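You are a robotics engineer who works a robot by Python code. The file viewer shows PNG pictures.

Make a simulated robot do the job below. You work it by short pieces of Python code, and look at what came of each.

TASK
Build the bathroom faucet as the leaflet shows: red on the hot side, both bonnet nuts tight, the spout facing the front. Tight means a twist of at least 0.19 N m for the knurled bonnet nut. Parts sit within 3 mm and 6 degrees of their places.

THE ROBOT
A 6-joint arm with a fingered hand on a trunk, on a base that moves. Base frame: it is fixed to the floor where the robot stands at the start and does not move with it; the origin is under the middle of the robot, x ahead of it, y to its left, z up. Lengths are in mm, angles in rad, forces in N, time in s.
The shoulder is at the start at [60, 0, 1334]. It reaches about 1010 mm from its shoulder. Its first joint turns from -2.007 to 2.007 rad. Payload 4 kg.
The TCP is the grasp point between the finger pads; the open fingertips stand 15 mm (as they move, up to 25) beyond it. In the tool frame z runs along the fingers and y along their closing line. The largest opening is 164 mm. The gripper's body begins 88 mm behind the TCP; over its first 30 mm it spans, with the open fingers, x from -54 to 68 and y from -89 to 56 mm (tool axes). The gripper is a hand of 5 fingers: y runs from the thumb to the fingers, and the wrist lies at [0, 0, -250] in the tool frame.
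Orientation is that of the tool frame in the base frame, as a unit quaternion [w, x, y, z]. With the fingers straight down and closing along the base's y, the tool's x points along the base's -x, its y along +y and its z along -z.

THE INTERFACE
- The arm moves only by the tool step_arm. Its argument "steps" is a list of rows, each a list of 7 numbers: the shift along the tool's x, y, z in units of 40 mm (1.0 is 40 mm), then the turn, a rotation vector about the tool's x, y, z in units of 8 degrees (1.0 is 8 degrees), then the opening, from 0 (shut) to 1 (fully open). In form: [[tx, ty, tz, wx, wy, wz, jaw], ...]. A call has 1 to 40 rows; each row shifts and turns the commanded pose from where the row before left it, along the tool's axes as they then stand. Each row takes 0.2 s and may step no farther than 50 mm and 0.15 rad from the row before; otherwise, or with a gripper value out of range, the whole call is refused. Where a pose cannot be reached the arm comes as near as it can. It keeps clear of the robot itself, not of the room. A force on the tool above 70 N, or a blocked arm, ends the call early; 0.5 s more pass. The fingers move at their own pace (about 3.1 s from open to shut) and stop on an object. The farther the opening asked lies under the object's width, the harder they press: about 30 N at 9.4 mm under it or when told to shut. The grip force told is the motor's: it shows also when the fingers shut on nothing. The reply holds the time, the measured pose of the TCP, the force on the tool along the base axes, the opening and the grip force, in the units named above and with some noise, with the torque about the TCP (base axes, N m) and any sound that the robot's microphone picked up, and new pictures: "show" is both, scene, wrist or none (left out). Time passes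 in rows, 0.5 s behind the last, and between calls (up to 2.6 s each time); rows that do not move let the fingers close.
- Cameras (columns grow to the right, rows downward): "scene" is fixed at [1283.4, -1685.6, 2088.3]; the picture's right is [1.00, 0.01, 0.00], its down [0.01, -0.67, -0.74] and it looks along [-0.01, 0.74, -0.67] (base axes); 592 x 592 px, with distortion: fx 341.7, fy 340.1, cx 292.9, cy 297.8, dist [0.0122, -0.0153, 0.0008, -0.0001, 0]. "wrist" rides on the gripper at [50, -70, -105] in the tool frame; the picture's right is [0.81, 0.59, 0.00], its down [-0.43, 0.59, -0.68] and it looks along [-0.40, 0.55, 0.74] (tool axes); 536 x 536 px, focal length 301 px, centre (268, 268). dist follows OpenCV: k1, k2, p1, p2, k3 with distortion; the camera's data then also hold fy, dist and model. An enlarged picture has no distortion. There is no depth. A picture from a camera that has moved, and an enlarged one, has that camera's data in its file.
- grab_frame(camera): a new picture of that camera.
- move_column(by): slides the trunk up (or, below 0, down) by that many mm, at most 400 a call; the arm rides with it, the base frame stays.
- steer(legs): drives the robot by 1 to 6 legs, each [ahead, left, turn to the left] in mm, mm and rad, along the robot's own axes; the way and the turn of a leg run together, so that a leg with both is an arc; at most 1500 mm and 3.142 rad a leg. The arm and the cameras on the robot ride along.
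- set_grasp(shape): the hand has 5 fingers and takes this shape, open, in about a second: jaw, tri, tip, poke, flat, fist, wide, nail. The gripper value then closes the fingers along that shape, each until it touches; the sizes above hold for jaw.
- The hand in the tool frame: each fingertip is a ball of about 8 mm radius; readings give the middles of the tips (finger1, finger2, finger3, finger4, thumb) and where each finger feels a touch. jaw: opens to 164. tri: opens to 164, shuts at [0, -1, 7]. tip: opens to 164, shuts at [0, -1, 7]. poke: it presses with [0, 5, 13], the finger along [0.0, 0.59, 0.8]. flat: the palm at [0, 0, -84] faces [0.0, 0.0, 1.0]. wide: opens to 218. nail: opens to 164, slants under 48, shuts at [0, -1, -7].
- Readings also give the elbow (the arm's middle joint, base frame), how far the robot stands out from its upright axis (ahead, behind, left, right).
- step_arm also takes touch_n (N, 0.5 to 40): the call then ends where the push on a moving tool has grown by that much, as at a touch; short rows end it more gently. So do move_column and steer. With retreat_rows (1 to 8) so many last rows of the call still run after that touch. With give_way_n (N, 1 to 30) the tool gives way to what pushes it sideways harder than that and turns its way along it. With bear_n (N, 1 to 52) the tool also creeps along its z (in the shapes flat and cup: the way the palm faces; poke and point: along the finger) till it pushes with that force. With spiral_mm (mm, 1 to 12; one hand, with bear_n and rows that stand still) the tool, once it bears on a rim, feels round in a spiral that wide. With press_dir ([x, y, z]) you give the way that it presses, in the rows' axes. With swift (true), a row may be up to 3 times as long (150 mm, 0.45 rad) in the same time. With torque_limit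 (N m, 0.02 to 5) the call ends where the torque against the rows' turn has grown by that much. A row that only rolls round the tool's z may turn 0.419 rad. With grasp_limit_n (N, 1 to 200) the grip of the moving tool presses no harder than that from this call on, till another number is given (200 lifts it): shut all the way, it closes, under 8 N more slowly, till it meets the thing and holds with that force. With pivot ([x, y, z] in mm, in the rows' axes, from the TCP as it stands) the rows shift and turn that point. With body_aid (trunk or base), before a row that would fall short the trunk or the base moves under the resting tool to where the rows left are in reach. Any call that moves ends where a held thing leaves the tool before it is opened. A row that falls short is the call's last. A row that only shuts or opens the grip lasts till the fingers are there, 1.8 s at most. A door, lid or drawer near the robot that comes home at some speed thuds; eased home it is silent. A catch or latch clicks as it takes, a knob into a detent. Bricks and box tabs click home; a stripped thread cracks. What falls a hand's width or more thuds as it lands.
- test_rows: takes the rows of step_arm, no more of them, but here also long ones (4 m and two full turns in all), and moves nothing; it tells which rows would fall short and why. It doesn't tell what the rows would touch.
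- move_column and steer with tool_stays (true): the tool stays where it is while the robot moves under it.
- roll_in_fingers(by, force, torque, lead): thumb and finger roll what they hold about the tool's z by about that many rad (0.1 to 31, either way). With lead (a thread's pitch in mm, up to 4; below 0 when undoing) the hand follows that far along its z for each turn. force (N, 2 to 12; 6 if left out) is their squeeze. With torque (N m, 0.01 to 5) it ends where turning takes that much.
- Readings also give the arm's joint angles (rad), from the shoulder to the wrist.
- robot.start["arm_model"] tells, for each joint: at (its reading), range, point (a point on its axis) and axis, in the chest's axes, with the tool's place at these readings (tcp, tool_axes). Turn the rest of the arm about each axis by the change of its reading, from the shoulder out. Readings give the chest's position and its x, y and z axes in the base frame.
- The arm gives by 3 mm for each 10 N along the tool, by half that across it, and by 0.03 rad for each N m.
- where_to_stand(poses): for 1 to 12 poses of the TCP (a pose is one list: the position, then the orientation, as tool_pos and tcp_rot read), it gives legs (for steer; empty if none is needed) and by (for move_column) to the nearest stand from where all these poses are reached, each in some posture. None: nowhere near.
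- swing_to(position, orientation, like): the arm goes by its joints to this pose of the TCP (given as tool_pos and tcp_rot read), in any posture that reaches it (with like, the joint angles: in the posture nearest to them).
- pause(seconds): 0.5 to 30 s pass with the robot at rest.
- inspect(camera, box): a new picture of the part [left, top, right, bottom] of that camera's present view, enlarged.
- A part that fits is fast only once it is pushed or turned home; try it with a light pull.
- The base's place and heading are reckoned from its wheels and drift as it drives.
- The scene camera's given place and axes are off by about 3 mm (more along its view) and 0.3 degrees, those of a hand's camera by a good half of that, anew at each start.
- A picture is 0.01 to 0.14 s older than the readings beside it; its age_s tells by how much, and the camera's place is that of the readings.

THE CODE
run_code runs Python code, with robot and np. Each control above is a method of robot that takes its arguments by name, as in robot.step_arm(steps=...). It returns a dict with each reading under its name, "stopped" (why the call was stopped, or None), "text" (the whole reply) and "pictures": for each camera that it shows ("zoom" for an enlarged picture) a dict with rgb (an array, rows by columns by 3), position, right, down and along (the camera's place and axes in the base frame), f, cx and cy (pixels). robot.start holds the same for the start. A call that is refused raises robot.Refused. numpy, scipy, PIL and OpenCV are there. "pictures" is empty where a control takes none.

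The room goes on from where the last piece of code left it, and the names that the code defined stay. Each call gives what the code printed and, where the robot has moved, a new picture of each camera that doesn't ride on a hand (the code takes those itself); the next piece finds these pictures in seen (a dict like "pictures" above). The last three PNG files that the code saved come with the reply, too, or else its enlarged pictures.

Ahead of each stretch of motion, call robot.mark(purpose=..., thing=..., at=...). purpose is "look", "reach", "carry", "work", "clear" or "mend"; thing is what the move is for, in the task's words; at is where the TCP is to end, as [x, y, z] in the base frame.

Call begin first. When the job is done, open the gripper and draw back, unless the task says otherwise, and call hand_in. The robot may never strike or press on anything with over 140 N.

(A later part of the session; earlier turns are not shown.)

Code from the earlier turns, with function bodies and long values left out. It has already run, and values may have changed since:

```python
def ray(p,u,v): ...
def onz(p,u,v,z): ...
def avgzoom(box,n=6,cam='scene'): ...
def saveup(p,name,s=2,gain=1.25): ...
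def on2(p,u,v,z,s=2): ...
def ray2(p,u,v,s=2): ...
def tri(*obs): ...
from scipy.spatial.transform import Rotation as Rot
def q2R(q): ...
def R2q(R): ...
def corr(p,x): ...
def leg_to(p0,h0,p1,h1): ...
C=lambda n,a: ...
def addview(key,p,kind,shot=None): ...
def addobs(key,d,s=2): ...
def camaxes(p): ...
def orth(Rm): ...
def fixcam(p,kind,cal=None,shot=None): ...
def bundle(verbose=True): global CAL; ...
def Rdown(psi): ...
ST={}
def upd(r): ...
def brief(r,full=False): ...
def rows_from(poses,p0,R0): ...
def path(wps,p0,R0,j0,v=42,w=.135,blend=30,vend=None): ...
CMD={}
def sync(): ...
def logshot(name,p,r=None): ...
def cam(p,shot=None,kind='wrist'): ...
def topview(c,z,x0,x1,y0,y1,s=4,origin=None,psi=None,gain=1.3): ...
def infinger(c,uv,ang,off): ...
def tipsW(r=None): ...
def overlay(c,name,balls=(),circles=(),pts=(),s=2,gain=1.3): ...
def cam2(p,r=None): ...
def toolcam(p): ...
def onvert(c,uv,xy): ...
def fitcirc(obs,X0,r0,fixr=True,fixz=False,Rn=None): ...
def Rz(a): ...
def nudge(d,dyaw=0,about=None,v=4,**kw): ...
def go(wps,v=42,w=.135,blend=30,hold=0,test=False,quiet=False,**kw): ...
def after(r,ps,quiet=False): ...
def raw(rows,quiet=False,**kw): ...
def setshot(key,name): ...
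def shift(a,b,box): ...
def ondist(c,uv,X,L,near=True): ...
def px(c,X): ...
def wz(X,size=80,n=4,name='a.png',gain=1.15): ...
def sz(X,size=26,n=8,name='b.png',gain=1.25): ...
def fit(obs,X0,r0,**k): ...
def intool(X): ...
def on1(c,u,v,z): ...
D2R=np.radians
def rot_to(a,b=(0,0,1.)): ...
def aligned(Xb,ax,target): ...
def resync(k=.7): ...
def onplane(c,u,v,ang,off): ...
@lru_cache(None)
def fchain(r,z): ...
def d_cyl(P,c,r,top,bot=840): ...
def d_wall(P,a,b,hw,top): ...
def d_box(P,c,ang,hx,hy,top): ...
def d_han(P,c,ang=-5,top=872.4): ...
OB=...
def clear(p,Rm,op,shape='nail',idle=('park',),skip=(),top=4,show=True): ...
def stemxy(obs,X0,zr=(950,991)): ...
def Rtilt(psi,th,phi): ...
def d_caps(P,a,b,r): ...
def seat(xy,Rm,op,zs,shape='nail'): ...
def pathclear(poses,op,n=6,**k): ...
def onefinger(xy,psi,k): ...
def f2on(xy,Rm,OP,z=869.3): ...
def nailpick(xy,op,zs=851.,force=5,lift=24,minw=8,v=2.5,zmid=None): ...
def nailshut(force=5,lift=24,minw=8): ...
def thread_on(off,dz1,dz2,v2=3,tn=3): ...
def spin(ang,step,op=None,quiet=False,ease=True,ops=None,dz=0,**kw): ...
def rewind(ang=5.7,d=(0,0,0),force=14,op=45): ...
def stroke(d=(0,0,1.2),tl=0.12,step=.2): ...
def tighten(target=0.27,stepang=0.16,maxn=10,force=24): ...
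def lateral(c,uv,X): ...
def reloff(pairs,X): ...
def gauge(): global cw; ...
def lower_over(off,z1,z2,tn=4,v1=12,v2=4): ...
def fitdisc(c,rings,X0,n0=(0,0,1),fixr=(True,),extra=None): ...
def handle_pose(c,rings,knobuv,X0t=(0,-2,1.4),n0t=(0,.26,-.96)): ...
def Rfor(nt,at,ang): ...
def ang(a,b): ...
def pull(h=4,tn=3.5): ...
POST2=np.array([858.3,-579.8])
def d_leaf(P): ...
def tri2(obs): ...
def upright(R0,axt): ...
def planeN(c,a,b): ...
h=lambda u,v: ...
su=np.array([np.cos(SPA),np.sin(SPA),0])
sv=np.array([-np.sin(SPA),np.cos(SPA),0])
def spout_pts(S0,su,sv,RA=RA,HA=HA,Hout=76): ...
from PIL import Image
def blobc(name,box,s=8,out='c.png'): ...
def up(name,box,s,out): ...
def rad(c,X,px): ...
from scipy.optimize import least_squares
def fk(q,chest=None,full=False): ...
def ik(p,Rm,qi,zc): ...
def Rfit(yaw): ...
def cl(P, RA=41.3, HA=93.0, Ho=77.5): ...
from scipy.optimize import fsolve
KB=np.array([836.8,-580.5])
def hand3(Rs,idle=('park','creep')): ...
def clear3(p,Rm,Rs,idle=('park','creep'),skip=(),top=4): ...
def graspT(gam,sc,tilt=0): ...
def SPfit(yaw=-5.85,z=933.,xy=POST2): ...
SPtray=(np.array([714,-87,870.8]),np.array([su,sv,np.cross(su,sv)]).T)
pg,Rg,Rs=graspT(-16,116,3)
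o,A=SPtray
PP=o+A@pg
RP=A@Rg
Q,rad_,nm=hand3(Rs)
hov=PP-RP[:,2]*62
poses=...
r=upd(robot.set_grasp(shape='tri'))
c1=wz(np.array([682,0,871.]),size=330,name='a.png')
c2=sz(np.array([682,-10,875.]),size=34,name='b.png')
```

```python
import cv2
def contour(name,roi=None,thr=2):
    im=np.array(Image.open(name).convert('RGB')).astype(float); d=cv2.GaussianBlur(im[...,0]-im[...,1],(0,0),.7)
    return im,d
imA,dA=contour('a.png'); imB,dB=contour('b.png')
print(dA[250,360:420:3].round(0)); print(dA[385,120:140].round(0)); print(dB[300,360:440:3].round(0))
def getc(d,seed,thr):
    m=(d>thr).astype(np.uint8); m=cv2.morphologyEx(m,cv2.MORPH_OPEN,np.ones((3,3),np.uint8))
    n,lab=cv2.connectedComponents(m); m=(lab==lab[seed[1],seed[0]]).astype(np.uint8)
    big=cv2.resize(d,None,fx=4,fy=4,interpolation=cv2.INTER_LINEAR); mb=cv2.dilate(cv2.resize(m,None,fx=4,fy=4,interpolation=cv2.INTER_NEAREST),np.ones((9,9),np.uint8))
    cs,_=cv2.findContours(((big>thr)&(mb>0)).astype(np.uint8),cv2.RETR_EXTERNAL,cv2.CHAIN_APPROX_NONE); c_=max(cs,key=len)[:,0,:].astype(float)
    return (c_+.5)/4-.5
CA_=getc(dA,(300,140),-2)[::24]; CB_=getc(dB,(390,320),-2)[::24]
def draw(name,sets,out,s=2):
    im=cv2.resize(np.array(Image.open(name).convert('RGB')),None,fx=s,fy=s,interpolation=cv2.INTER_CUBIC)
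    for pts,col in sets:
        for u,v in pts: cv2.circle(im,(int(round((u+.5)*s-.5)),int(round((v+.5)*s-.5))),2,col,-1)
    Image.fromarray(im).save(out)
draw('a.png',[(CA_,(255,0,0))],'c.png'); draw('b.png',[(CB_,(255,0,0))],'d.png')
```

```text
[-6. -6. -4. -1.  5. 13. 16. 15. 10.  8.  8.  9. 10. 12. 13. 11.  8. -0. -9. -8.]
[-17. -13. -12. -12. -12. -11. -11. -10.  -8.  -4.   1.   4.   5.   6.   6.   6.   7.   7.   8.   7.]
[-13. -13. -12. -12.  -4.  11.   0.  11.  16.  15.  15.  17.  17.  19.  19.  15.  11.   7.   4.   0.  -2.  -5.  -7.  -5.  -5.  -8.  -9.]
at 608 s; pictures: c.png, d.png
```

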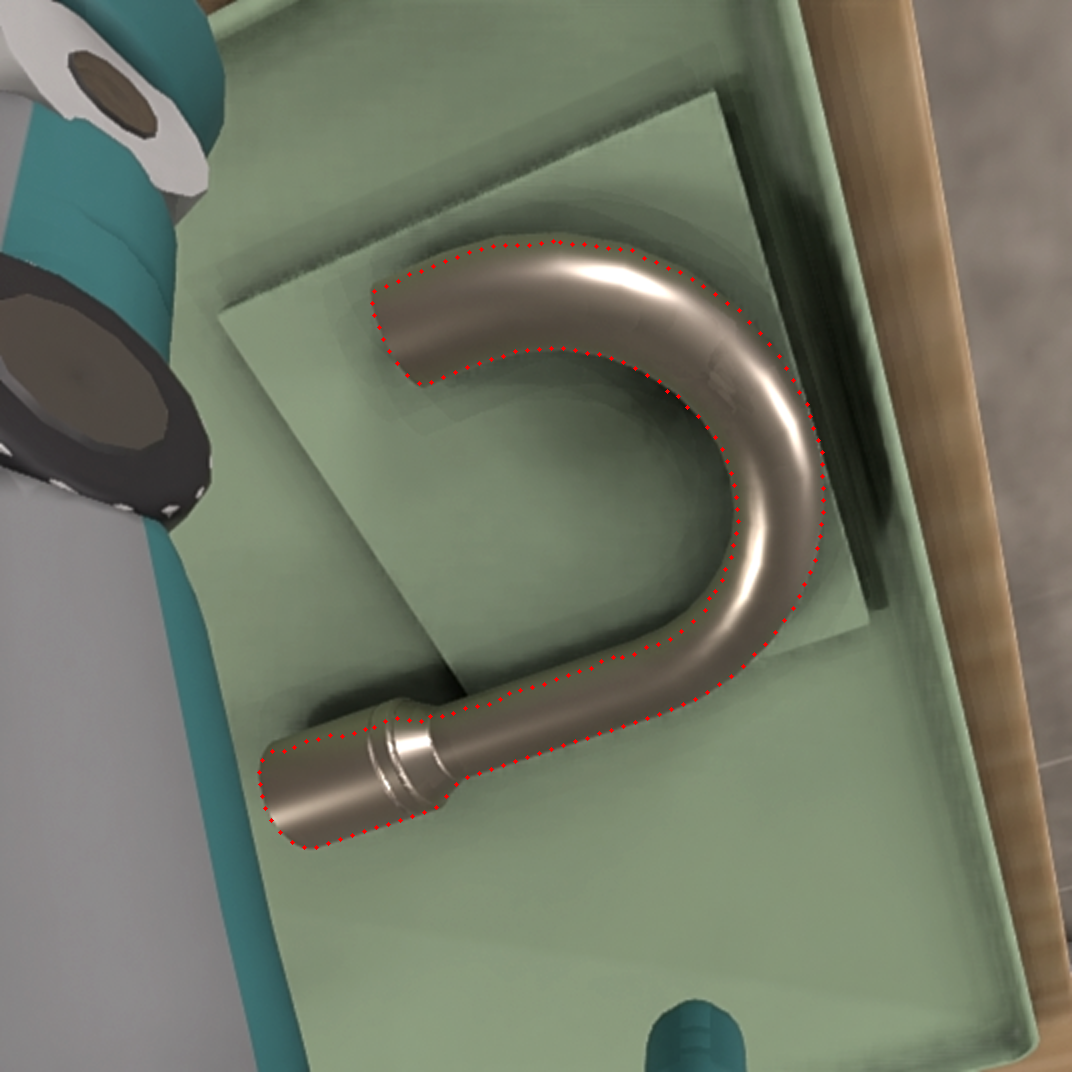

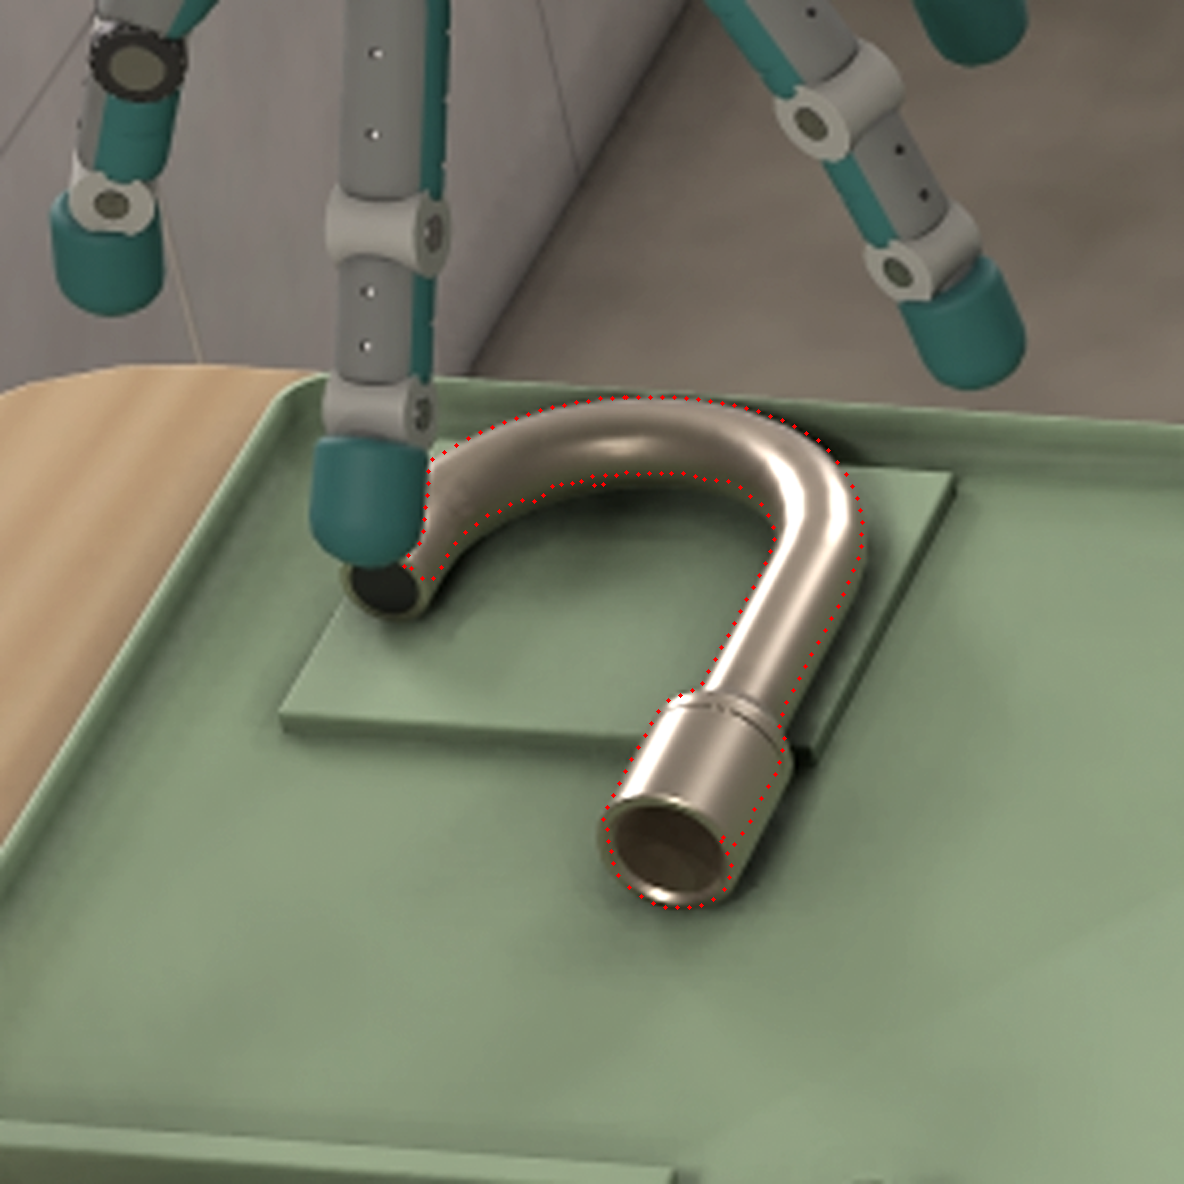

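```python
def sp_sdf(L,G):
    rt,RA_,HA_,Ho,rs,Ls,Lc=G; a,b,n=L[...,0],L[...,1],L[...,2]
    def cyl(rho,r,t,t0,t1):
        x=rho-r; y=np.maximum(t0-t,t-t1); return np.hypot(np.maximum(x,0),np.maximum(y,0))+np.minimum(np.maximum(x,y),0)
    rho=np.hypot(b,n)
    d=np.minimum(cyl(rho,rs,a,0,Ls),cyl(rho,rt,a,5,HA_+.01))
    d=np.minimum(d,cyl(rho,rs+(rt-rs)*np.clip((a-Ls)/Lc,0,1),a,Ls-5,Ls+Lc))
    tor=np.hypot(np.hypot(a-HA_,b-RA_)-RA_,n)-rt; d=np.minimum(d,np.where(a>=HA_,tor,1e3))
    return np.minimum(d,cyl(np.hypot(b-2*RA_,n),rt,a,Ho,HA_+.01))
def sp_res(o,A,G,obs):
    out=[]
    for c_,pts in obs:
        O=np.array(c_['position']); D=np.array([ray(c_,u,v)[1] for u,v in pts]); t0=D@(o+A@[70,35,0]-O)
        t=t0[:,None]+np.arange(-110,110.1,2.)[None]; d=sp_sdf((O+D[:,None]*t[...,None]-o)@A,G); i=d.argmin(1); tb=t[np.arange(len(D)),i]
        t=tb[:,None]+np.arange(-2,2.01,.1)[None]; out.append(sp_sdf((O+D[:,None]*t[...,None]-o)@A,G).min(1))
    return np.concatenate(out)
h2=lambda L:[((x+.5)/2-.5,(y+.5)/2-.5) for x,y in L]
WA=h2([(420,262),(480,241),(540,234),(600,237),(660,255),(720,290),(770,345),(805,405),(824,480),(818,555),(790,612),(742,668),(680,707),(600,735),(520,762),(470,778),(470,367),(540,349),(610,358),(670,392),(715,435),(737,500),(715,590),(670,628),(600,650),(520,678),(460,698),(290,736),(330,723),(380,705),(340,841),(380,828),(420,815),(378,325),(395,360),(262,795),(280,832)])
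SB=h2([(470,438),(560,405),(650,396),(740,405),(820,440),(862,510),(866,555),(835,630),(800,705),(785,792),(765,835),(745,878),(660,715),(635,760),(612,800),(715,675),(745,610),(770,555),(460,560),(520,512),(600,490),(660,488),(720,497),(682,908),(630,890),(603,855),(385,619),(350,600)])
obs=[(c1,WA),(c2,SB)]
o0,A0=SPtray; G0=np.array([9.3,41.3,93,77.5,15,36,7])
def unp(x): return o0+x[:3],Rot.from_rotvec(x[3:6]/100).as_matrix()@A0,G0+x[6:13]
def f(x):
    o,A,G=unp(x); r1=sp_res(o,A,G,obs[:1]); r2=sp_res(o+np.r_[x[13:15],0],A,G,obs[1:])
    return np.r_[r1,r2*.7,x[3:5]*.5,x[11:13]*.1,x[13:15]*.3]
s=least_squares(f,np.zeros(15),loss='soft_l1',f_scale=.5,diff_step=None,x_scale=1.); o,A,G=unp(s.x)
print(o,A.round(3),G.round(2),s.x[13:].round(2),np.std(s.fun).round(2)); print(s.fun.round(1))
print('yaw a',np.degrees(np.arctan2(A[1,0],A[0,0])))
SPo,SPA,SPG=o,A,G
for uv in h2([(220,318),(716,92),(868,622)]): print(onz(c1,*uv,860.4))
print(tri2([(c1,h2([(220,318)])[0]),(c2,h2([(281,713)])[0])]),tri2([(c1,h2([(868,622)])[0]),(c2,h2([(953,473)])[0])]))
for uv in h2([(802,100),(855,320),(925,580),(975,800)]): print('rim',onz(c1,*uv,863.7))
```

```text
[715.491 -88.352 869.241] [[ 0.087 -0.996 -0.001]
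 [ 0.996  0.087 -0.005]
 [ 0.005 -0.001  1.   ]] [ 8.81 41.6  92.28 80.36 13.83 36.17  7.14] [-0.95  0.07] 0.33
[ 0.1 -0.1 -0.3  0.1  0.2  0.2 -0.4 -0.3 -0.1  0.2 -0.5 -0.4 -0.1  0.2  0.3  0.  -0.2 -0.   0.1  0.6 -0.3 -0.5 -1.4 -0.9  0.3  0.3  0.4  0.1 -0.1
 -0.  -0.  -0.1 -0.1 -0.1 -0.1 -0.   0.1  0.1  0.3  0.2  0.4  0.6 -0.3 -0.2 -0.2  0.1 -0.1  0.1  0.3 -0.1  0.1  0.3 -0.6 -0.2  0.2  0.4 -0.3  0.
  0.4  0.6 -0.3 -0.  -0.   0.1  0.5  0.3 -0.1  0.   0.  -0.3  0. ]
yaw a 85.01362365577148
[624.479 -30.664 860.4  ]
[633.145  62.693 860.4  ]
[739.165  51.639 860.4  ]
(array([623.721, -31.095, 860.146]), [array([-2.3, -1.7]), array([ 2.2, -0.3])]) (array([739.037,  51.669, 860.63 ]), [array([0.1, 0. ]), array([-0.1,  0.1])])
rim [639.585  74.398 863.7  ]
rim [674.511  70.847 863.7  ]
rim [732.348  66.484 863.7  ]
rim [802.915  58.883 863.7  ]
at 608 s; pictures: none, as the robot has not moved
```

```python
def cl(P,RA=41.6,HA=92.3):
    b,s=P
    if s>=HA: v=np.array([b-RA,s-HA]); n=np.linalg.norm(v); return n-RA+.35,v/n
    if b<RA: return -b+.35,np.array([-1.,0])
    return b-2*RA+.35,np.array([1.,0])
OB['rim+y']=lambda P:d_wall(P,(934,45),(600,78.5),2.5,863.7)
OB['spout']=lambda P:sp_sdf((P-SPo)@SPA,SPG)
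pg,Rg,Rs=graspT(-16,112,0)
ya=np.arctan2(SPA[1,0],SPA[0,0]); Af=Rz(ya) if np.allclose(Rz(np.pi/2)[0,1],-1) else Rz(np.degrees(ya)); of=np.r_[SPo[:2],869.5]
PP=of+Af@pg; RP=Af@Rg; print(PP,Rs,np.degrees(np.arctan2(RP[1,1],RP[0,1])))
print(clear3(PP+[0,0,3.3],RP,(66,66,66),idle=('park',),top=5)); print([clear3(PP+[0,0,3.3],RP,(61.5,x,61.5),skip=('spout',),top=1) for x in (60,55,50,45,41)]); print(clear3(PP,RP,Rs,top=5))
o,A=SPfit(); print(clear3(o+A@pg,A@Rg,Rs,idle=('creep',),skip=('spout',),top=4))
r=go([(PP+[0,0,40],RP,128),(PP+[0,0,20],RP,117)],v=9,blend=5,hold=2)
print(tipsW(), ST['p']-PP)
```

```text
[684.477  26.779 876.5  ] (np.float64(61.56714462016683), np.float64(41.44119251243315), np.float64(61.56714462016683)) 11.013623655771468
[(3.5, 'rim+y', 'f2-d'), (4.5, 'spout', 'f3-d'), (6.3, 'pad', 'th-d'), (11.3, 'floor', 'th-d'), (18.5, 'rim-x', 'th-d')]
[[(1.4, 'rim+y', 'f2-d')], [(1.1, 'rim+y', 'f2-d')], [(1.1, 'rim+y', 'f2-d')], [(2.2, 'rim+y', 'f2-d')], [(4.1, 'rim+y', 'f2-d')]]
[(0.1, 'spout', 'f2-d'), (1.5, 'pad', 'th-d'), (1.5, 'rim+y', 'f2-d'), (8.0, 'floor', 'th-d'), (20.8, 'rim-x', 'th-d')]
[(4.6, 'cold', 'palm'), (9.5, 'knob', 'f3-d'), (22.0, 'plate', 'f4c-d'), (22.3, 'post', 'f4c-d')]
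t 610.4 pos [685.2, 27.0, 898.2] psi 0.1926 z [ 0.002  0.006 -1.   ] F [-0.6, 0.4, 0.4] T [0.03, 0.01, 0.0] w 116.0 gf 0.0 stopped None
    mean force: [-0.05, 0.17, -0.24]
    fingertips: [[108.8, -34.8, -7.0], [37.9, 53.2, 6.0], [-39.0, 53.2, 7.9], [-111.1, -36.2, -8.7], [0.0, -67.4, 6.4]]
    err [0.7 0.2 1.7] rot deg [ 0.34 -0.13  0.02]
[[630.203 127.085 905.666]
 [730.176  74.416 892.582]
 [744.899  -1.05  890.27 ]
 [670.914 -89.024 906.183]
 [619.061  14.138 891.574]] [ 0.723  0.221 21.7  ]
at 610 s; pictures: scene
```

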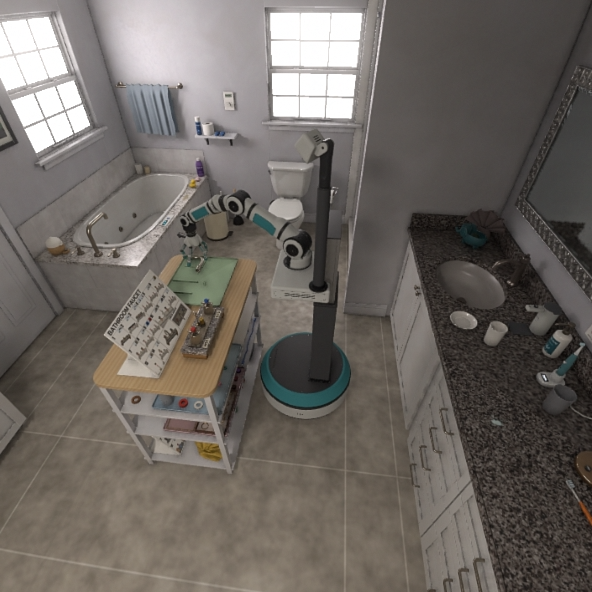

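```python
p0=CMD['p'].copy(); PPt=PP+[-1.5,.4,0]
r=go([(p0+[-1.8,.2,-6],None,None),(p0+[-1.8,.2,-18.6],None,None)],v=4.5,blend=3,touch_n=2.5)
print(tipsW(), ST['p']-PPt)
c1=wz(np.array([682,15,871.]),size=400,name='a.png')
c2=sz(np.array([682,0,875.]),size=34,name='b.png')
```

```text
t 611.8 pos [682.1, 26.5, 877.1] psi 0.1926 z [ 0.002  0.006 -1.   ] F [1.1, -0.7, -0.9] T [0.05, -0.02, 0.02] w 116.0 gf 0.0 stopped None
    fingertips: [[108.8, -34.8, -7.0], [38.7, 53.2, 5.9], [-39.0, 53.2, 7.9], [-111.1, -36.2, -8.7], [0.0, -67.4, 6.4]]
    err [-0.6 -0.5 -0.8] rot deg [ 0.34 -0.13  0.02]
[[627.103 126.585 884.566]
 [726.922  74.7   871.586]
 [741.799  -1.55  869.17 ]
 [667.814 -89.524 885.083]
 [615.961  13.638 870.474]] [-0.877 -0.679  0.6  ]
at 612 s; pictures: scene, a.png, b.png
```

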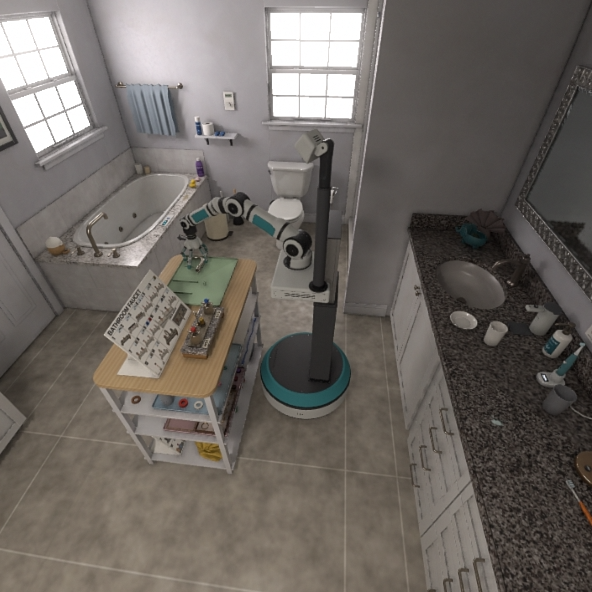

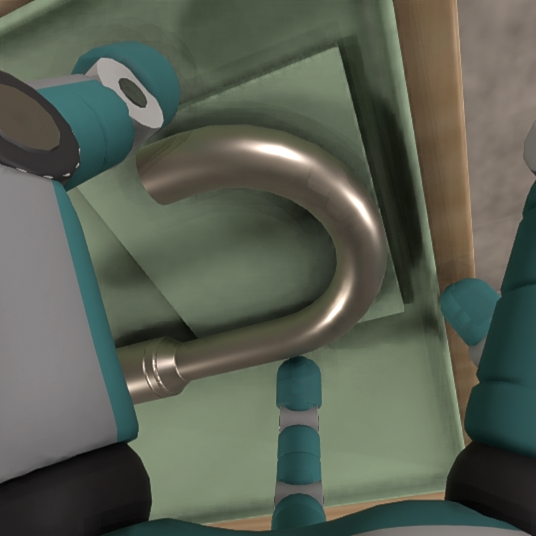

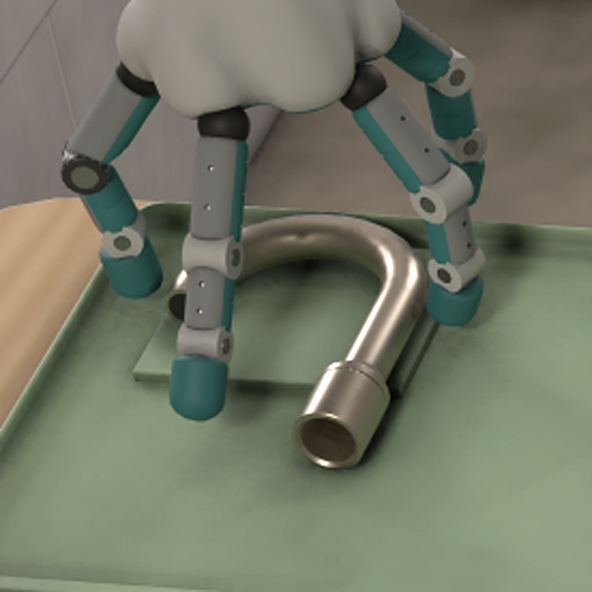

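```python
r=raw([((.5,.3,2.2),None,116),((.4,.2,1.6),None,114),(None,None,112),(None,None,0),(None,None,0),(None,None,0)],grasp_limit_n=2.5)
print(r['text']); print(tipsW())
c1=wz(np.array([682,15,871.]),size=400,name='a.png')
```

```text
t 614.3 pos [683.4, 28.0, 882.6] psi 0.1926 z [ 0.002  0.006 -1.   ] F [1.0, -0.4, 0.7] T [-0.01, 0.05, 0.02] w 94.4 gf 0.0 stopped None
    mean force: [0.0, -0.1, 0.39]
    fingertips: [[113.2, -36.6, -11.2], [26.0, 36.4, 7.1], [-33.7, 45.8, 6.4], [-112.8, -37.6, -10.4], [0.4, -60.3, 7.3]]
    touch: [-, -, [-32.0, 40.0, 10.0], -, [-3.0, -53.9, 10.0]]
    err [-0.2  0.5  0.9] rot deg [ 0.34 -0.13  0.02]
t: 614.3
tool_pos: [683.4, 28.0, 882.6]
tcp_rot: [-0.001, 0.636, 0.772, 0.003]
wrist_force: [1.0, -0.4, 0.7]
mean force: [0.0, -0.1, 0.39]
wrist_torque: [-0.01, 0.05, 0.02]
grip_width: 94.4
finger_force: 0.0
shape: tri
fingertips: [[113.2, -36.6, -11.2], [26.0, 36.4, 7.1], [-33.7, 45.8, 6.4], [-112.8, -37.6, -10.4], [0.4, -60.3, 7.3]]
touch: [-, -, [-32.0, 40.0, 10.0], -, [-3.0, -53.9, 10.0]]
joint angles: [0.333, 1.044, 0.0, 1.093, -0.007, 1.005, 2.51]
elbow: [1014.8, -130.4, 1319.5]
joints allow a turn about the tool's z of: [0.349, -5.411]
trunk travel left (down, up): [-702.0, 288.0]
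robot x, y, heading: [1364.8, -276.2, 3.03]
stands out: [822.0, 310.0, 309.0, 336.0]
chest position: [1364.3, -273.6, 1173.7]
chest axes: [[-0.9941, 0.1082, -0.0022], [-0.1082, -0.9941, 0.0001], [-0.0021, 0.0003, 1.0]]
[[625.785 132.035 894.283]
 [714.167  60.527 875.762]
 [734.818   3.727 876.173]
 [668.062 -89.97  892.269]
 [624.155  16.895 875.1  ]]
at 614 s; pictures: scene, a.png
```

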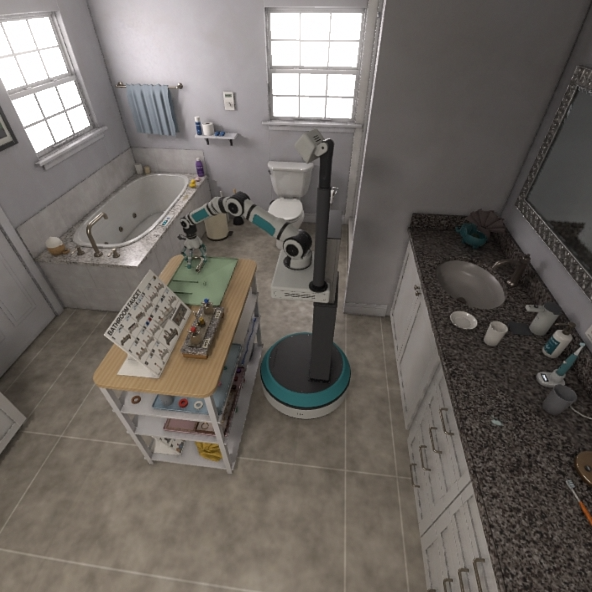

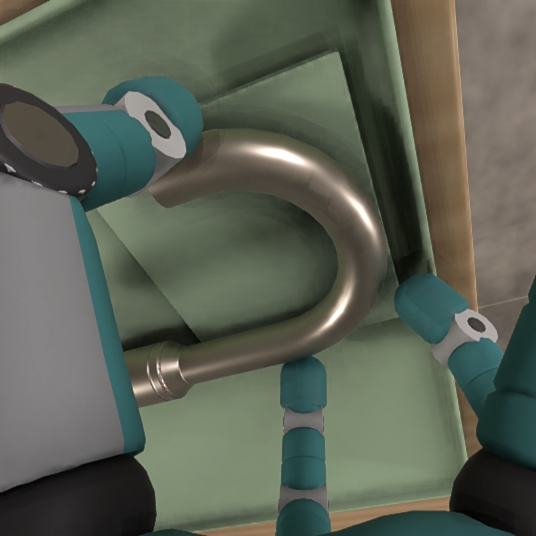

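```python
r=raw([((0,0,-1.2),None,0)]*4+[(None,None,0)]*2,touch_n=5)
print(r['text']); print(tipsW())
```

```text
t 616.1 pos [684.6, 29.1, 881.9] psi 0.1926 z [ 0.004  0.005 -1.   ] F [0.7, 0.3, 1.9] T [-0.03, -0.01, 0.0] w 90.6 gf 2.7 stopped stopped in row 6: the force on the tool changed by as much as was asked; the commanded pose now lies on the row's line, as far along as the tool got
    mean force: [0.61, 0.43, 5.4]
    fingertips: [[104.0, -34.2, -4.4], [22.1, 30.2, 5.3], [-34.8, 46.8, 7.1], [-104.3, -33.6, -3.3], [0.3, -59.4, 8.0]]
    touch: [-, [15.9, 27.2, 8.8], [-31.3, 41.1, 8.3], -, [-2.5, -54.4, 8.8]]
    stopped in row 6: the force on the tool changed by as much as was asked; the commanded pose now lies on the row's line, as far along as the tool got
    err [1.  1.6 0.2] rot deg [ 0.27 -0.22  0.02]
t: 616.1
tool_pos: [684.6, 29.1, 881.9]
tcp_rot: [0.0, 0.636, 0.772, 0.003]
wrist_force: [0.7, 0.3, 1.9]
mean force: [0.61, 0.43, 5.4]
wrist_torque: [-0.03, -0.01, 0.0]
grip_width: 90.6
finger_force: 2.7
shape: tri
fingertips: [[104.0, -34.2, -4.4], [22.1, 30.2, 5.3], [-34.8, 46.8, 7.1], [-104.3, -33.6, -3.3], [0.3, -59.4, 8.0]]
touch: [-, [15.9, 27.2, 8.8], [-31.3, 41.1, 8.3], -, [-2.5, -54.4, 8.8]]
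joint angles: [0.333, 1.049, 0.0, 1.086, -0.007, 1.007, 2.51]
elbow: [1012.4, -128.2, 1316.3]
joints allow a turn about the tool's z of: [0.349, -5.411]
trunk travel left (down, up): [-702.0, 288.0]
robot x, y, heading: [1364.7, -276.2, 3.03]
stands out: [822.0, 310.0, 309.0, 329.0]
chest position: [1364.5, -273.7, 1173.7]
chest axes: [[-0.9941, 0.1082, -0.002], [-0.1082, -0.9941, 0.0], [-0.002, 0.0002, 1.0]]
stopped in row 6: the force on the tool changed by as much as was asked; the commanded pose now lies on the row's line, as far along as the tool got
[[631.11  124.611 886.538]
 [710.032  56.596 876.824]
 [737.222   3.933 874.884]
 [671.572 -79.717 884.647]
 [626.272  18.063 873.626]]
at 616 s; pictures: scene
```

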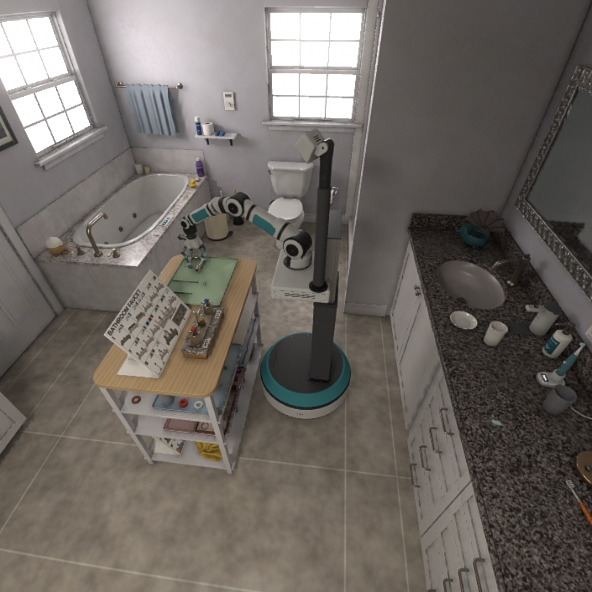

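```python
r=raw([(None,None,0)]+[((0,0,-1.0),None,0)]*7+[(None,None,0)]*2,grasp_limit_n=1,touch_n=10)
print(r['text']); print(tipsW())
```

```text
t 618.2 pos [684.3, 28.6, 874.7] psi 0.1926 z [ 0.002  0.006 -1.   ] F [0.5, 0.9, 3.6] T [-0.03, -0.04, 0.02] w 92.2 gf 1.3 stopped None
    mean force: [1.18, 1.4, 4.56]
    fingertips: [[109.3, -34.6, -7.5], [22.3, 31.6, 6.3], [-34.0, 48.2, 7.2], [-108.2, -34.6, -5.9], [-0.6, -59.2, 6.2]]
    touch: [-, [16.9, 27.3, 6.6], [-31.9, 40.9, 6.5], -, [-3.7, -54.1, 7.1]]
    err [0.7 1.1 0. ] rot deg [ 0.34 -0.13  0.02]
t: 618.2
tool_pos: [684.3, 28.6, 874.7]
tcp_rot: [-0.001, 0.636, 0.772, 0.003]
wrist_force: [0.5, 0.9, 3.6]
mean force: [1.18, 1.4, 4.56]
wrist_torque: [-0.03, -0.04, 0.02]
grip_width: 92.2
finger_force: 1.3
shape: tri
fingertips: [[109.3, -34.6, -7.5], [22.3, 31.6, 6.3], [-34.0, 48.2, 7.2], [-108.2, -34.6, -5.9], [-0.6, -59.2, 6.2]]
touch: [-, [16.9, 27.3, 6.6], [-31.9, 40.9, 6.5], -, [-3.7, -54.1, 7.1]]
joint angles: [0.333, 1.059, 0.0, 1.08, -0.007, 1.0, 2.51]
elbow: [1011.3, -126.3, 1311.7]
joints allow a turn about the tool's z of: [0.349, -5.411]
trunk travel left (down, up): [-702.0, 288.0]
robot x, y, heading: [1364.7, -276.2, 3.03]
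stands out: [822.0, 310.0, 309.0, 334.0]
chest position: [1364.7, -273.5, 1173.7]
chest axes: [[-0.9941, 0.1082, -0.0018], [-0.1082, -0.9941, 0.0002], [-0.0018, 0.0003, 1.0]]
[[629.402 129.211 882.669]
 [711.062  56.572 868.626]
 [738.133   4.496 867.48 ]
 [671.036 -84.255 879.904]
 [626.324  16.718 868.298]]
at 618 s; pictures: scene
```

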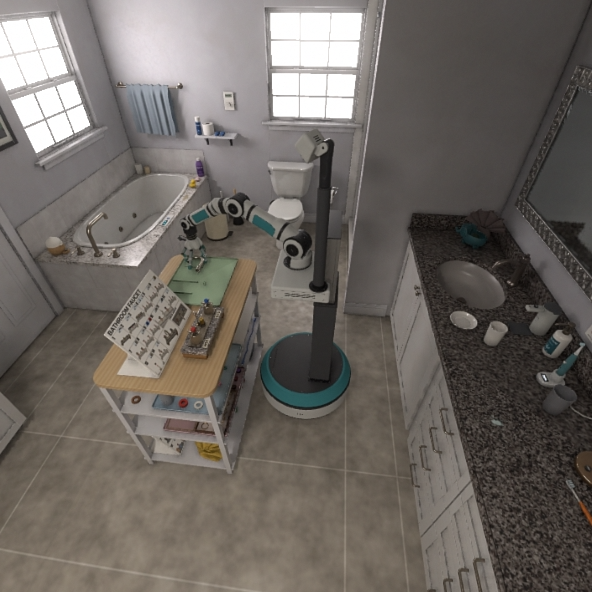

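```python
r=raw([((0,0,.5),None,0),((0,0,.5),None,0)]+[(None,None,0)]*5,grasp_limit_n=16)
print(tipsW())
c1=wz(np.array([682,15,871.]),size=400,name='a.png')
c2=sz(np.array([682,0,875.]),size=34,name='b.png')
```

```text
t 620.1 pos [684.3, 28.3, 874.4] psi 0.1969 z [ 0.005  0.006 -1.   ] F [-0.6, 1.4, 3.2] T [-0.05, 0.0, 0.02] w 89.2 gf 15.8 stopped None
    mean force: [-0.31, 1.95, 2.43]
    fingertips: [[92.2, -29.5, 4.5], [20.5, 29.2, 6.4], [-33.6, 47.0, 6.6], [-93.9, -30.0, 2.6], [0.5, -58.3, 6.3]]
    touch: [-, [16.6, 25.9, 6.2], [-32.4, 42.6, 7.0], -, [-2.1, -53.9, 6.0]]
    err [ 0.7  0.8 -1.3] rot deg [ 0.35 -0.29  0.27]
[[637.351 112.972 870.185]
 [708.956  54.156 868.285]
 [736.999   4.587 867.921]
 [673.269 -69.637 871.138]
 [627.062  17.423 867.742]]
at 620 s; pictures: scene, a.png, b.png
```

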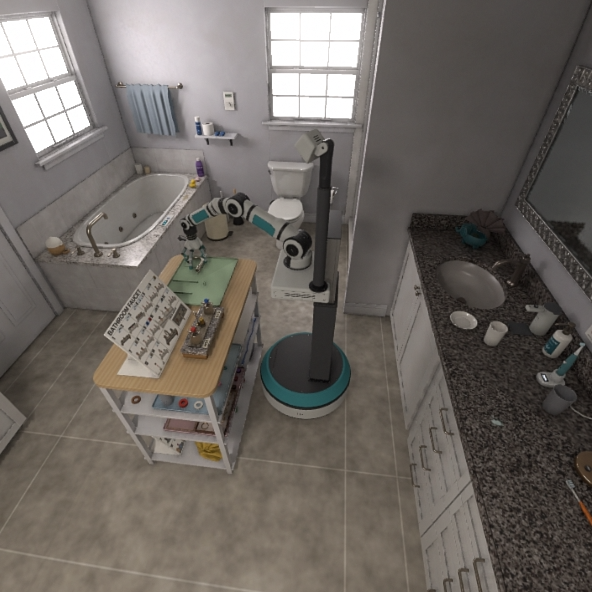

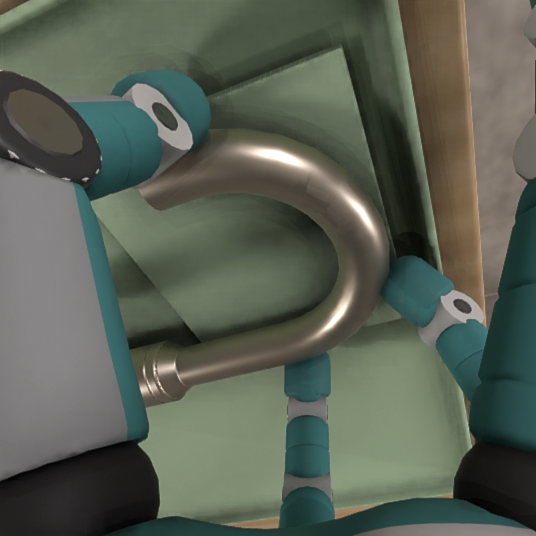

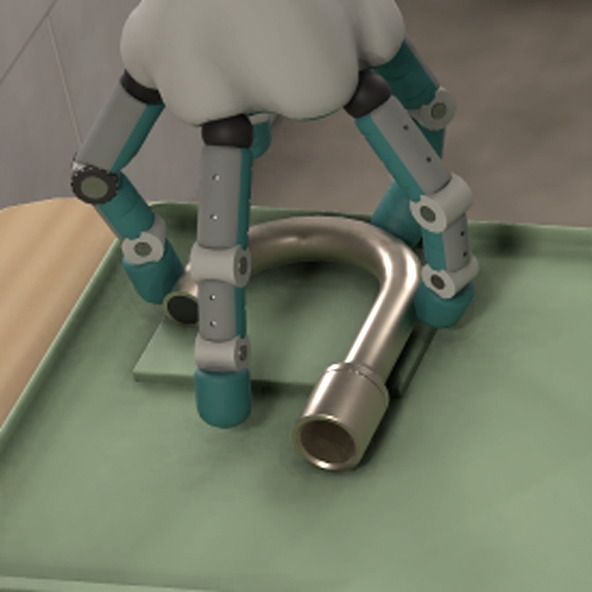

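```python
robot.mark(purpose='carry',thing='spout',at=[899,-578,1078])
Image.open('a.png').save('sp_ref.png')
r=raw([((0,0,2),None,0),((0,0,4),None,0),((0,0,6),None,0),((0,0,7),None,0),((0,0,7),None,0),((0,0,4),None,0),(None,None,0),(None,None,0),(None,None,0)])
c1=wz(ST['p']+[-2,-13,-3.4],size=400,name='a.png')
c2=sz(np.array([682,0,900.]),size=34,name='b.png')
```

```text
t 622.1 pos [683.8, 26.7, 903.6] psi 0.1941 z [ 0.005  0.009 -1.   ] F [0.2, -1.2, -1.2] T [0.05, -0.01, -0.01] w 89.0 gf 16.0 stopped None
    mean force: [-0.19, 0.28, -2.02]
    fingertips: [[89.0, -28.8, 4.9], [19.8, 30.5, 5.9], [-34.7, 46.3, 5.8], [-89.0, -28.4, 5.5], [0.5, -58.3, 6.3]]
    touch: [-, [15.4, 26.4, 5.7], [-32.3, 40.8, 7.8], -, [-1.6, -54.0, 7.1]]
    err [ 0.2 -0.8 -2.1] rot deg [ 0.52 -0.28  0.11]
at 622 s; pictures: scene, sp_ref.png, a.png, b.png
```

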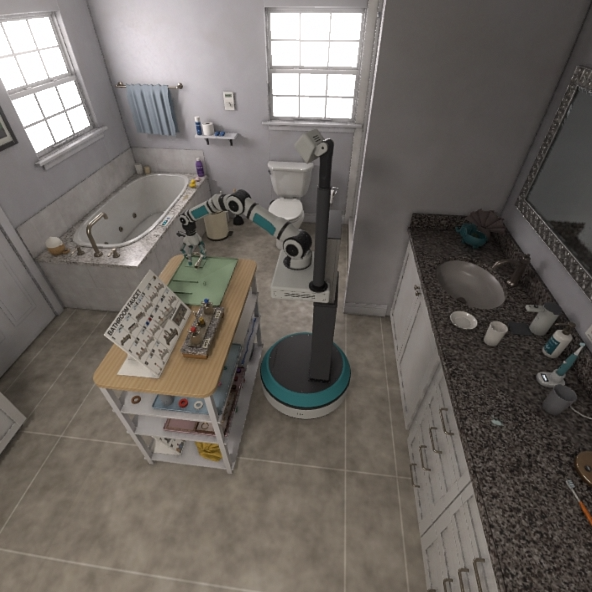

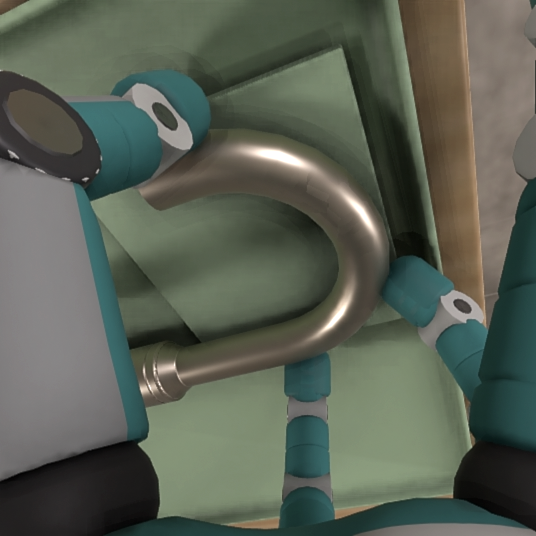

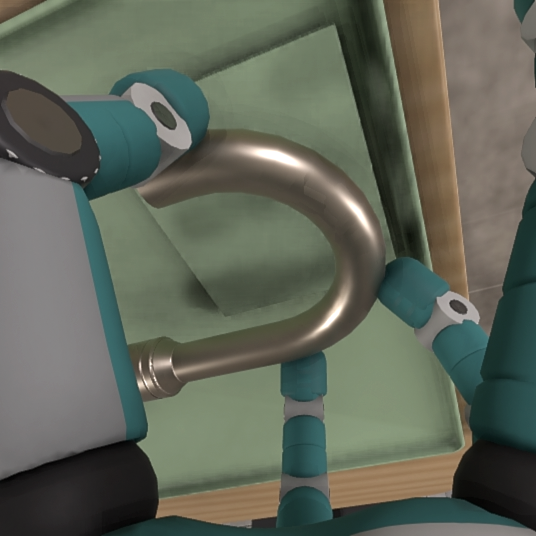

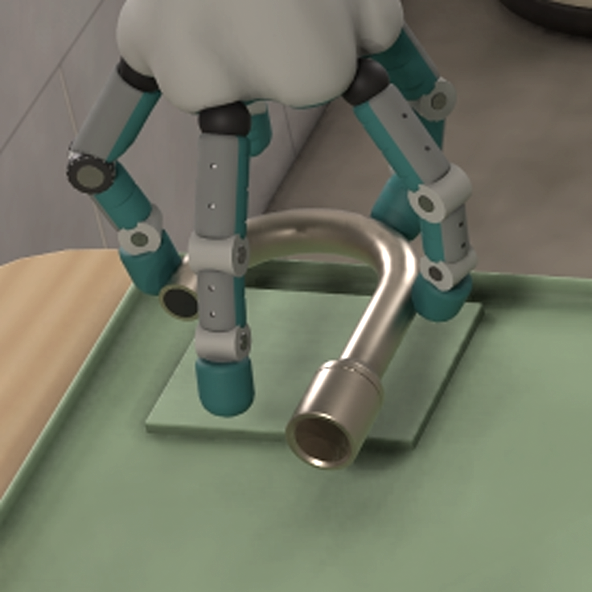

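```python
from scipy.ndimage import map_coordinates, gaussian_filter
def centre(G):
    rt,RA_,HA_,Ho,rs,Ls,Lc=G; L=[]
    for s_ in np.linspace(2,Ls-5,9): L.append(([s_,0,0],[1,0,0],rs))
    for s_ in np.linspace(Ls+Lc+3,HA_,12): L.append(([s_,0,0],[1,0,0],rt))
    for t in np.linspace(.1,np.pi,32): L.append(([HA_+RA_*np.sin(t),RA_-RA_*np.cos(t),0],[np.cos(t),np.sin(t),0],rt))
    for s_ in np.linspace(HA_-3,Ho+1,3): L.append(([s_,2*RA_,0],[-1,0,0],rt))
    return np.array([l[0] for l in L]),np.array([l[1] for l in L],float),np.array([l[2] for l in L])
def projN(c_,P):
    Q=P-np.array(c_['position']); z=Q@np.array(c_['along']); return np.c_[c_['cx']+c_['f']*(Q@np.array(c_['right']))/z,c_['cy']+c_.get('fy',c_['f'])*(Q@np.array(c_['down']))/z]
def silh(c_,o,A,G):
    C,T,r_=centre(G); C=o+C@A.T; T=T@A.T; V=C-np.array(c_['position']); V/=np.linalg.norm(V,axis=1)[:,None]; N=np.cross(T,V); N/=np.linalg.norm(N,axis=1)[:,None]
    P=np.r_[C+N*r_[:,None],C-N*r_[:,None]]; Nn=np.r_[N,-N]; TT=np.r_[T,T]
    uv=projN(c_,P); t=projN(c_,P+TT*.5)-uv; n=np.c_[-t[:,1],t[:,0]]; n/=np.linalg.norm(n,axis=1)[:,None]; out=projN(c_,P+Nn)-uv; sc=(out*n).sum(1); n*=np.sign(sc)[:,None]
    return uv,n,np.abs(sc),P
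def circ(c_,o,A,s_,r_,b=0):
    t=np.linspace(0,2*np.pi,40); return projN(c_,o+np.c_[np.full(40,s_),b+r_*np.cos(t),r_*np.sin(t)]@A.T)
def occl(c_,P):
    tp=np.array(ST['r']['fingertips']); Q,rad_,nm=hand3((np.hypot(*tp[4,:2]),np.hypot(*tp[1,:2]),np.hypot(*tp[2,:2])),('creep',)); k=np.array([n!='cam' for n in nm]); Q=ST['p']+Q[k]@ST['R'].T; rad_=rad_[k]+1.5
    O=np.array(c_['position']); D=P-O; Ln=np.linalg.norm(D,axis=1); D/=Ln[:,None]; t=D@(Q-O).T; d=np.linalg.norm((Q-O)[None]-D[:,None]*t[...,None],axis=2)
    return ((d<rad_[None])&(t<Ln[:,None]+6)&(t>5)).any(1)
def edges(c_,name,o,A,G,rng):
    im=gaussian_filter(np.array(Image.open(name).convert('RGB')).astype(float),(.7,.7,0)); uv,n,sc,P=silh(c_,o,A,G); oc=occl(c_,P); out=[]
    for i in range(len(uv)):
        if oc[i] or not(3<uv[i,0]<im.shape[1]-4 and 3<uv[i,1]<im.shape[0]-4): continue
        t=np.arange(-rng*sc[i],rng*sc[i]+.01,.25); q=uv[i]+t[:,None]*n[i]
        v=np.stack([map_coordinates(im[...,k],[q[:,1],q[:,0]],order=1,mode='nearest') for k in range(3)],1); v=np.log(v+25); g=np.linalg.norm(v[4:]-v[:-4],axis=1)*(1-.5*(t[2:-2]/t[-1])**2); j=g.argmax()
        if g[j]>.035 and 0<j<len(g)-1: out.append((i,q[j+2]))
    return out
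def fitspout(views,o,A,G,extra=(),rngs=(3.5,2,1.3),shift=True):
    sh=np.zeros(3)
    for rng in rngs:
        E=[edges(c_,n_,o+(sh if k else 0),A,G,rng) for k,(c_,n_) in enumerate(views)]; piv=o+A@[80,30,0]
        def un(x): Rr=Rot.from_rotvec(x[3:6]/100).as_matrix(); return piv+Rr@(o-piv)+x[:3],Rr@A
        def f(x):
            oo,AA=un(x); res=[]
            for k,((c_,n_),e) in enumerate(zip(views,E)):
                if not e: continue
                uv,n,sc,P=silh(c_,oo+(x[6:9] if k else 0),AA,G); ii=[a for a,_ in e]; q=np.array([b for _,b in e]); res.append(((q-uv[ii])*n[ii]).sum(1)/sc[ii])
            for k,L,uv in extra:
                c_=views[k][0]; X=oo+AA@np.array(L,float)+(x[6:9] if k else 0); res.append(3*(projN(c_,X[None])[0]-uv)*np.linalg.norm(X-c_['position'])/c_['f'])
            return np.r_[np.concatenate(res),x[6:9]*(.5 if shift else 50)]
        s=least_squares(f,np.r_[np.zeros(6),sh],loss='cauchy',f_scale=.35); o,A=un(s.x); sh=s.x[6:9]
    print('n',[len(e) for e in E],'med res',np.median(np.abs(s.fun)).round(2),'scene shift',sh.round(1))
    for k,((c_,n_),e) in enumerate(zip(views,E)):
        oo=o+(sh if k else 0); draw(n_,[(silh(c_,oo,A,G)[0],(255,255,0)),([q for _,q in e],(255,0,0)),(circ(c_,oo,A,0,G[4]),(0,255,255)),(circ(c_,oo,A,G[3],G[0],2*G[1]),(0,255,255))],'fit%d.png'%k)
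    return o,A,sh
o1,A1,sh=fitspout([(c1,'a.png'),(c2,'b.png')],np.r_[SPo[:2]+[0,-4],SPo[2]+27],SPA,SPG,extra=[(1,(0,0,0),(319,438)),(1,(80.4,83.2,0),(179,300))])
HO=ST['R'].T@(o1-ST['p']); HA_=ST['R'].T@A1; print(o1,A1.round(3),HO,HA_.round(3))
```

```text
n [91, 80] med res 0.13 scene shift [-0.4  0.2  2.2]
[713.218 -92.4   894.403] [[ 0.104 -0.995  0.002]
 [ 0.994  0.104 -0.022]
 [ 0.021  0.004  1.   ]] [-122.607    5.834    8.266] [[ 0.956  0.294 -0.014]
 [ 0.294 -0.956  0.004]
 [-0.012 -0.008 -1.   ]]
at 622 s; pictures: fit0.png, fit1.png
```

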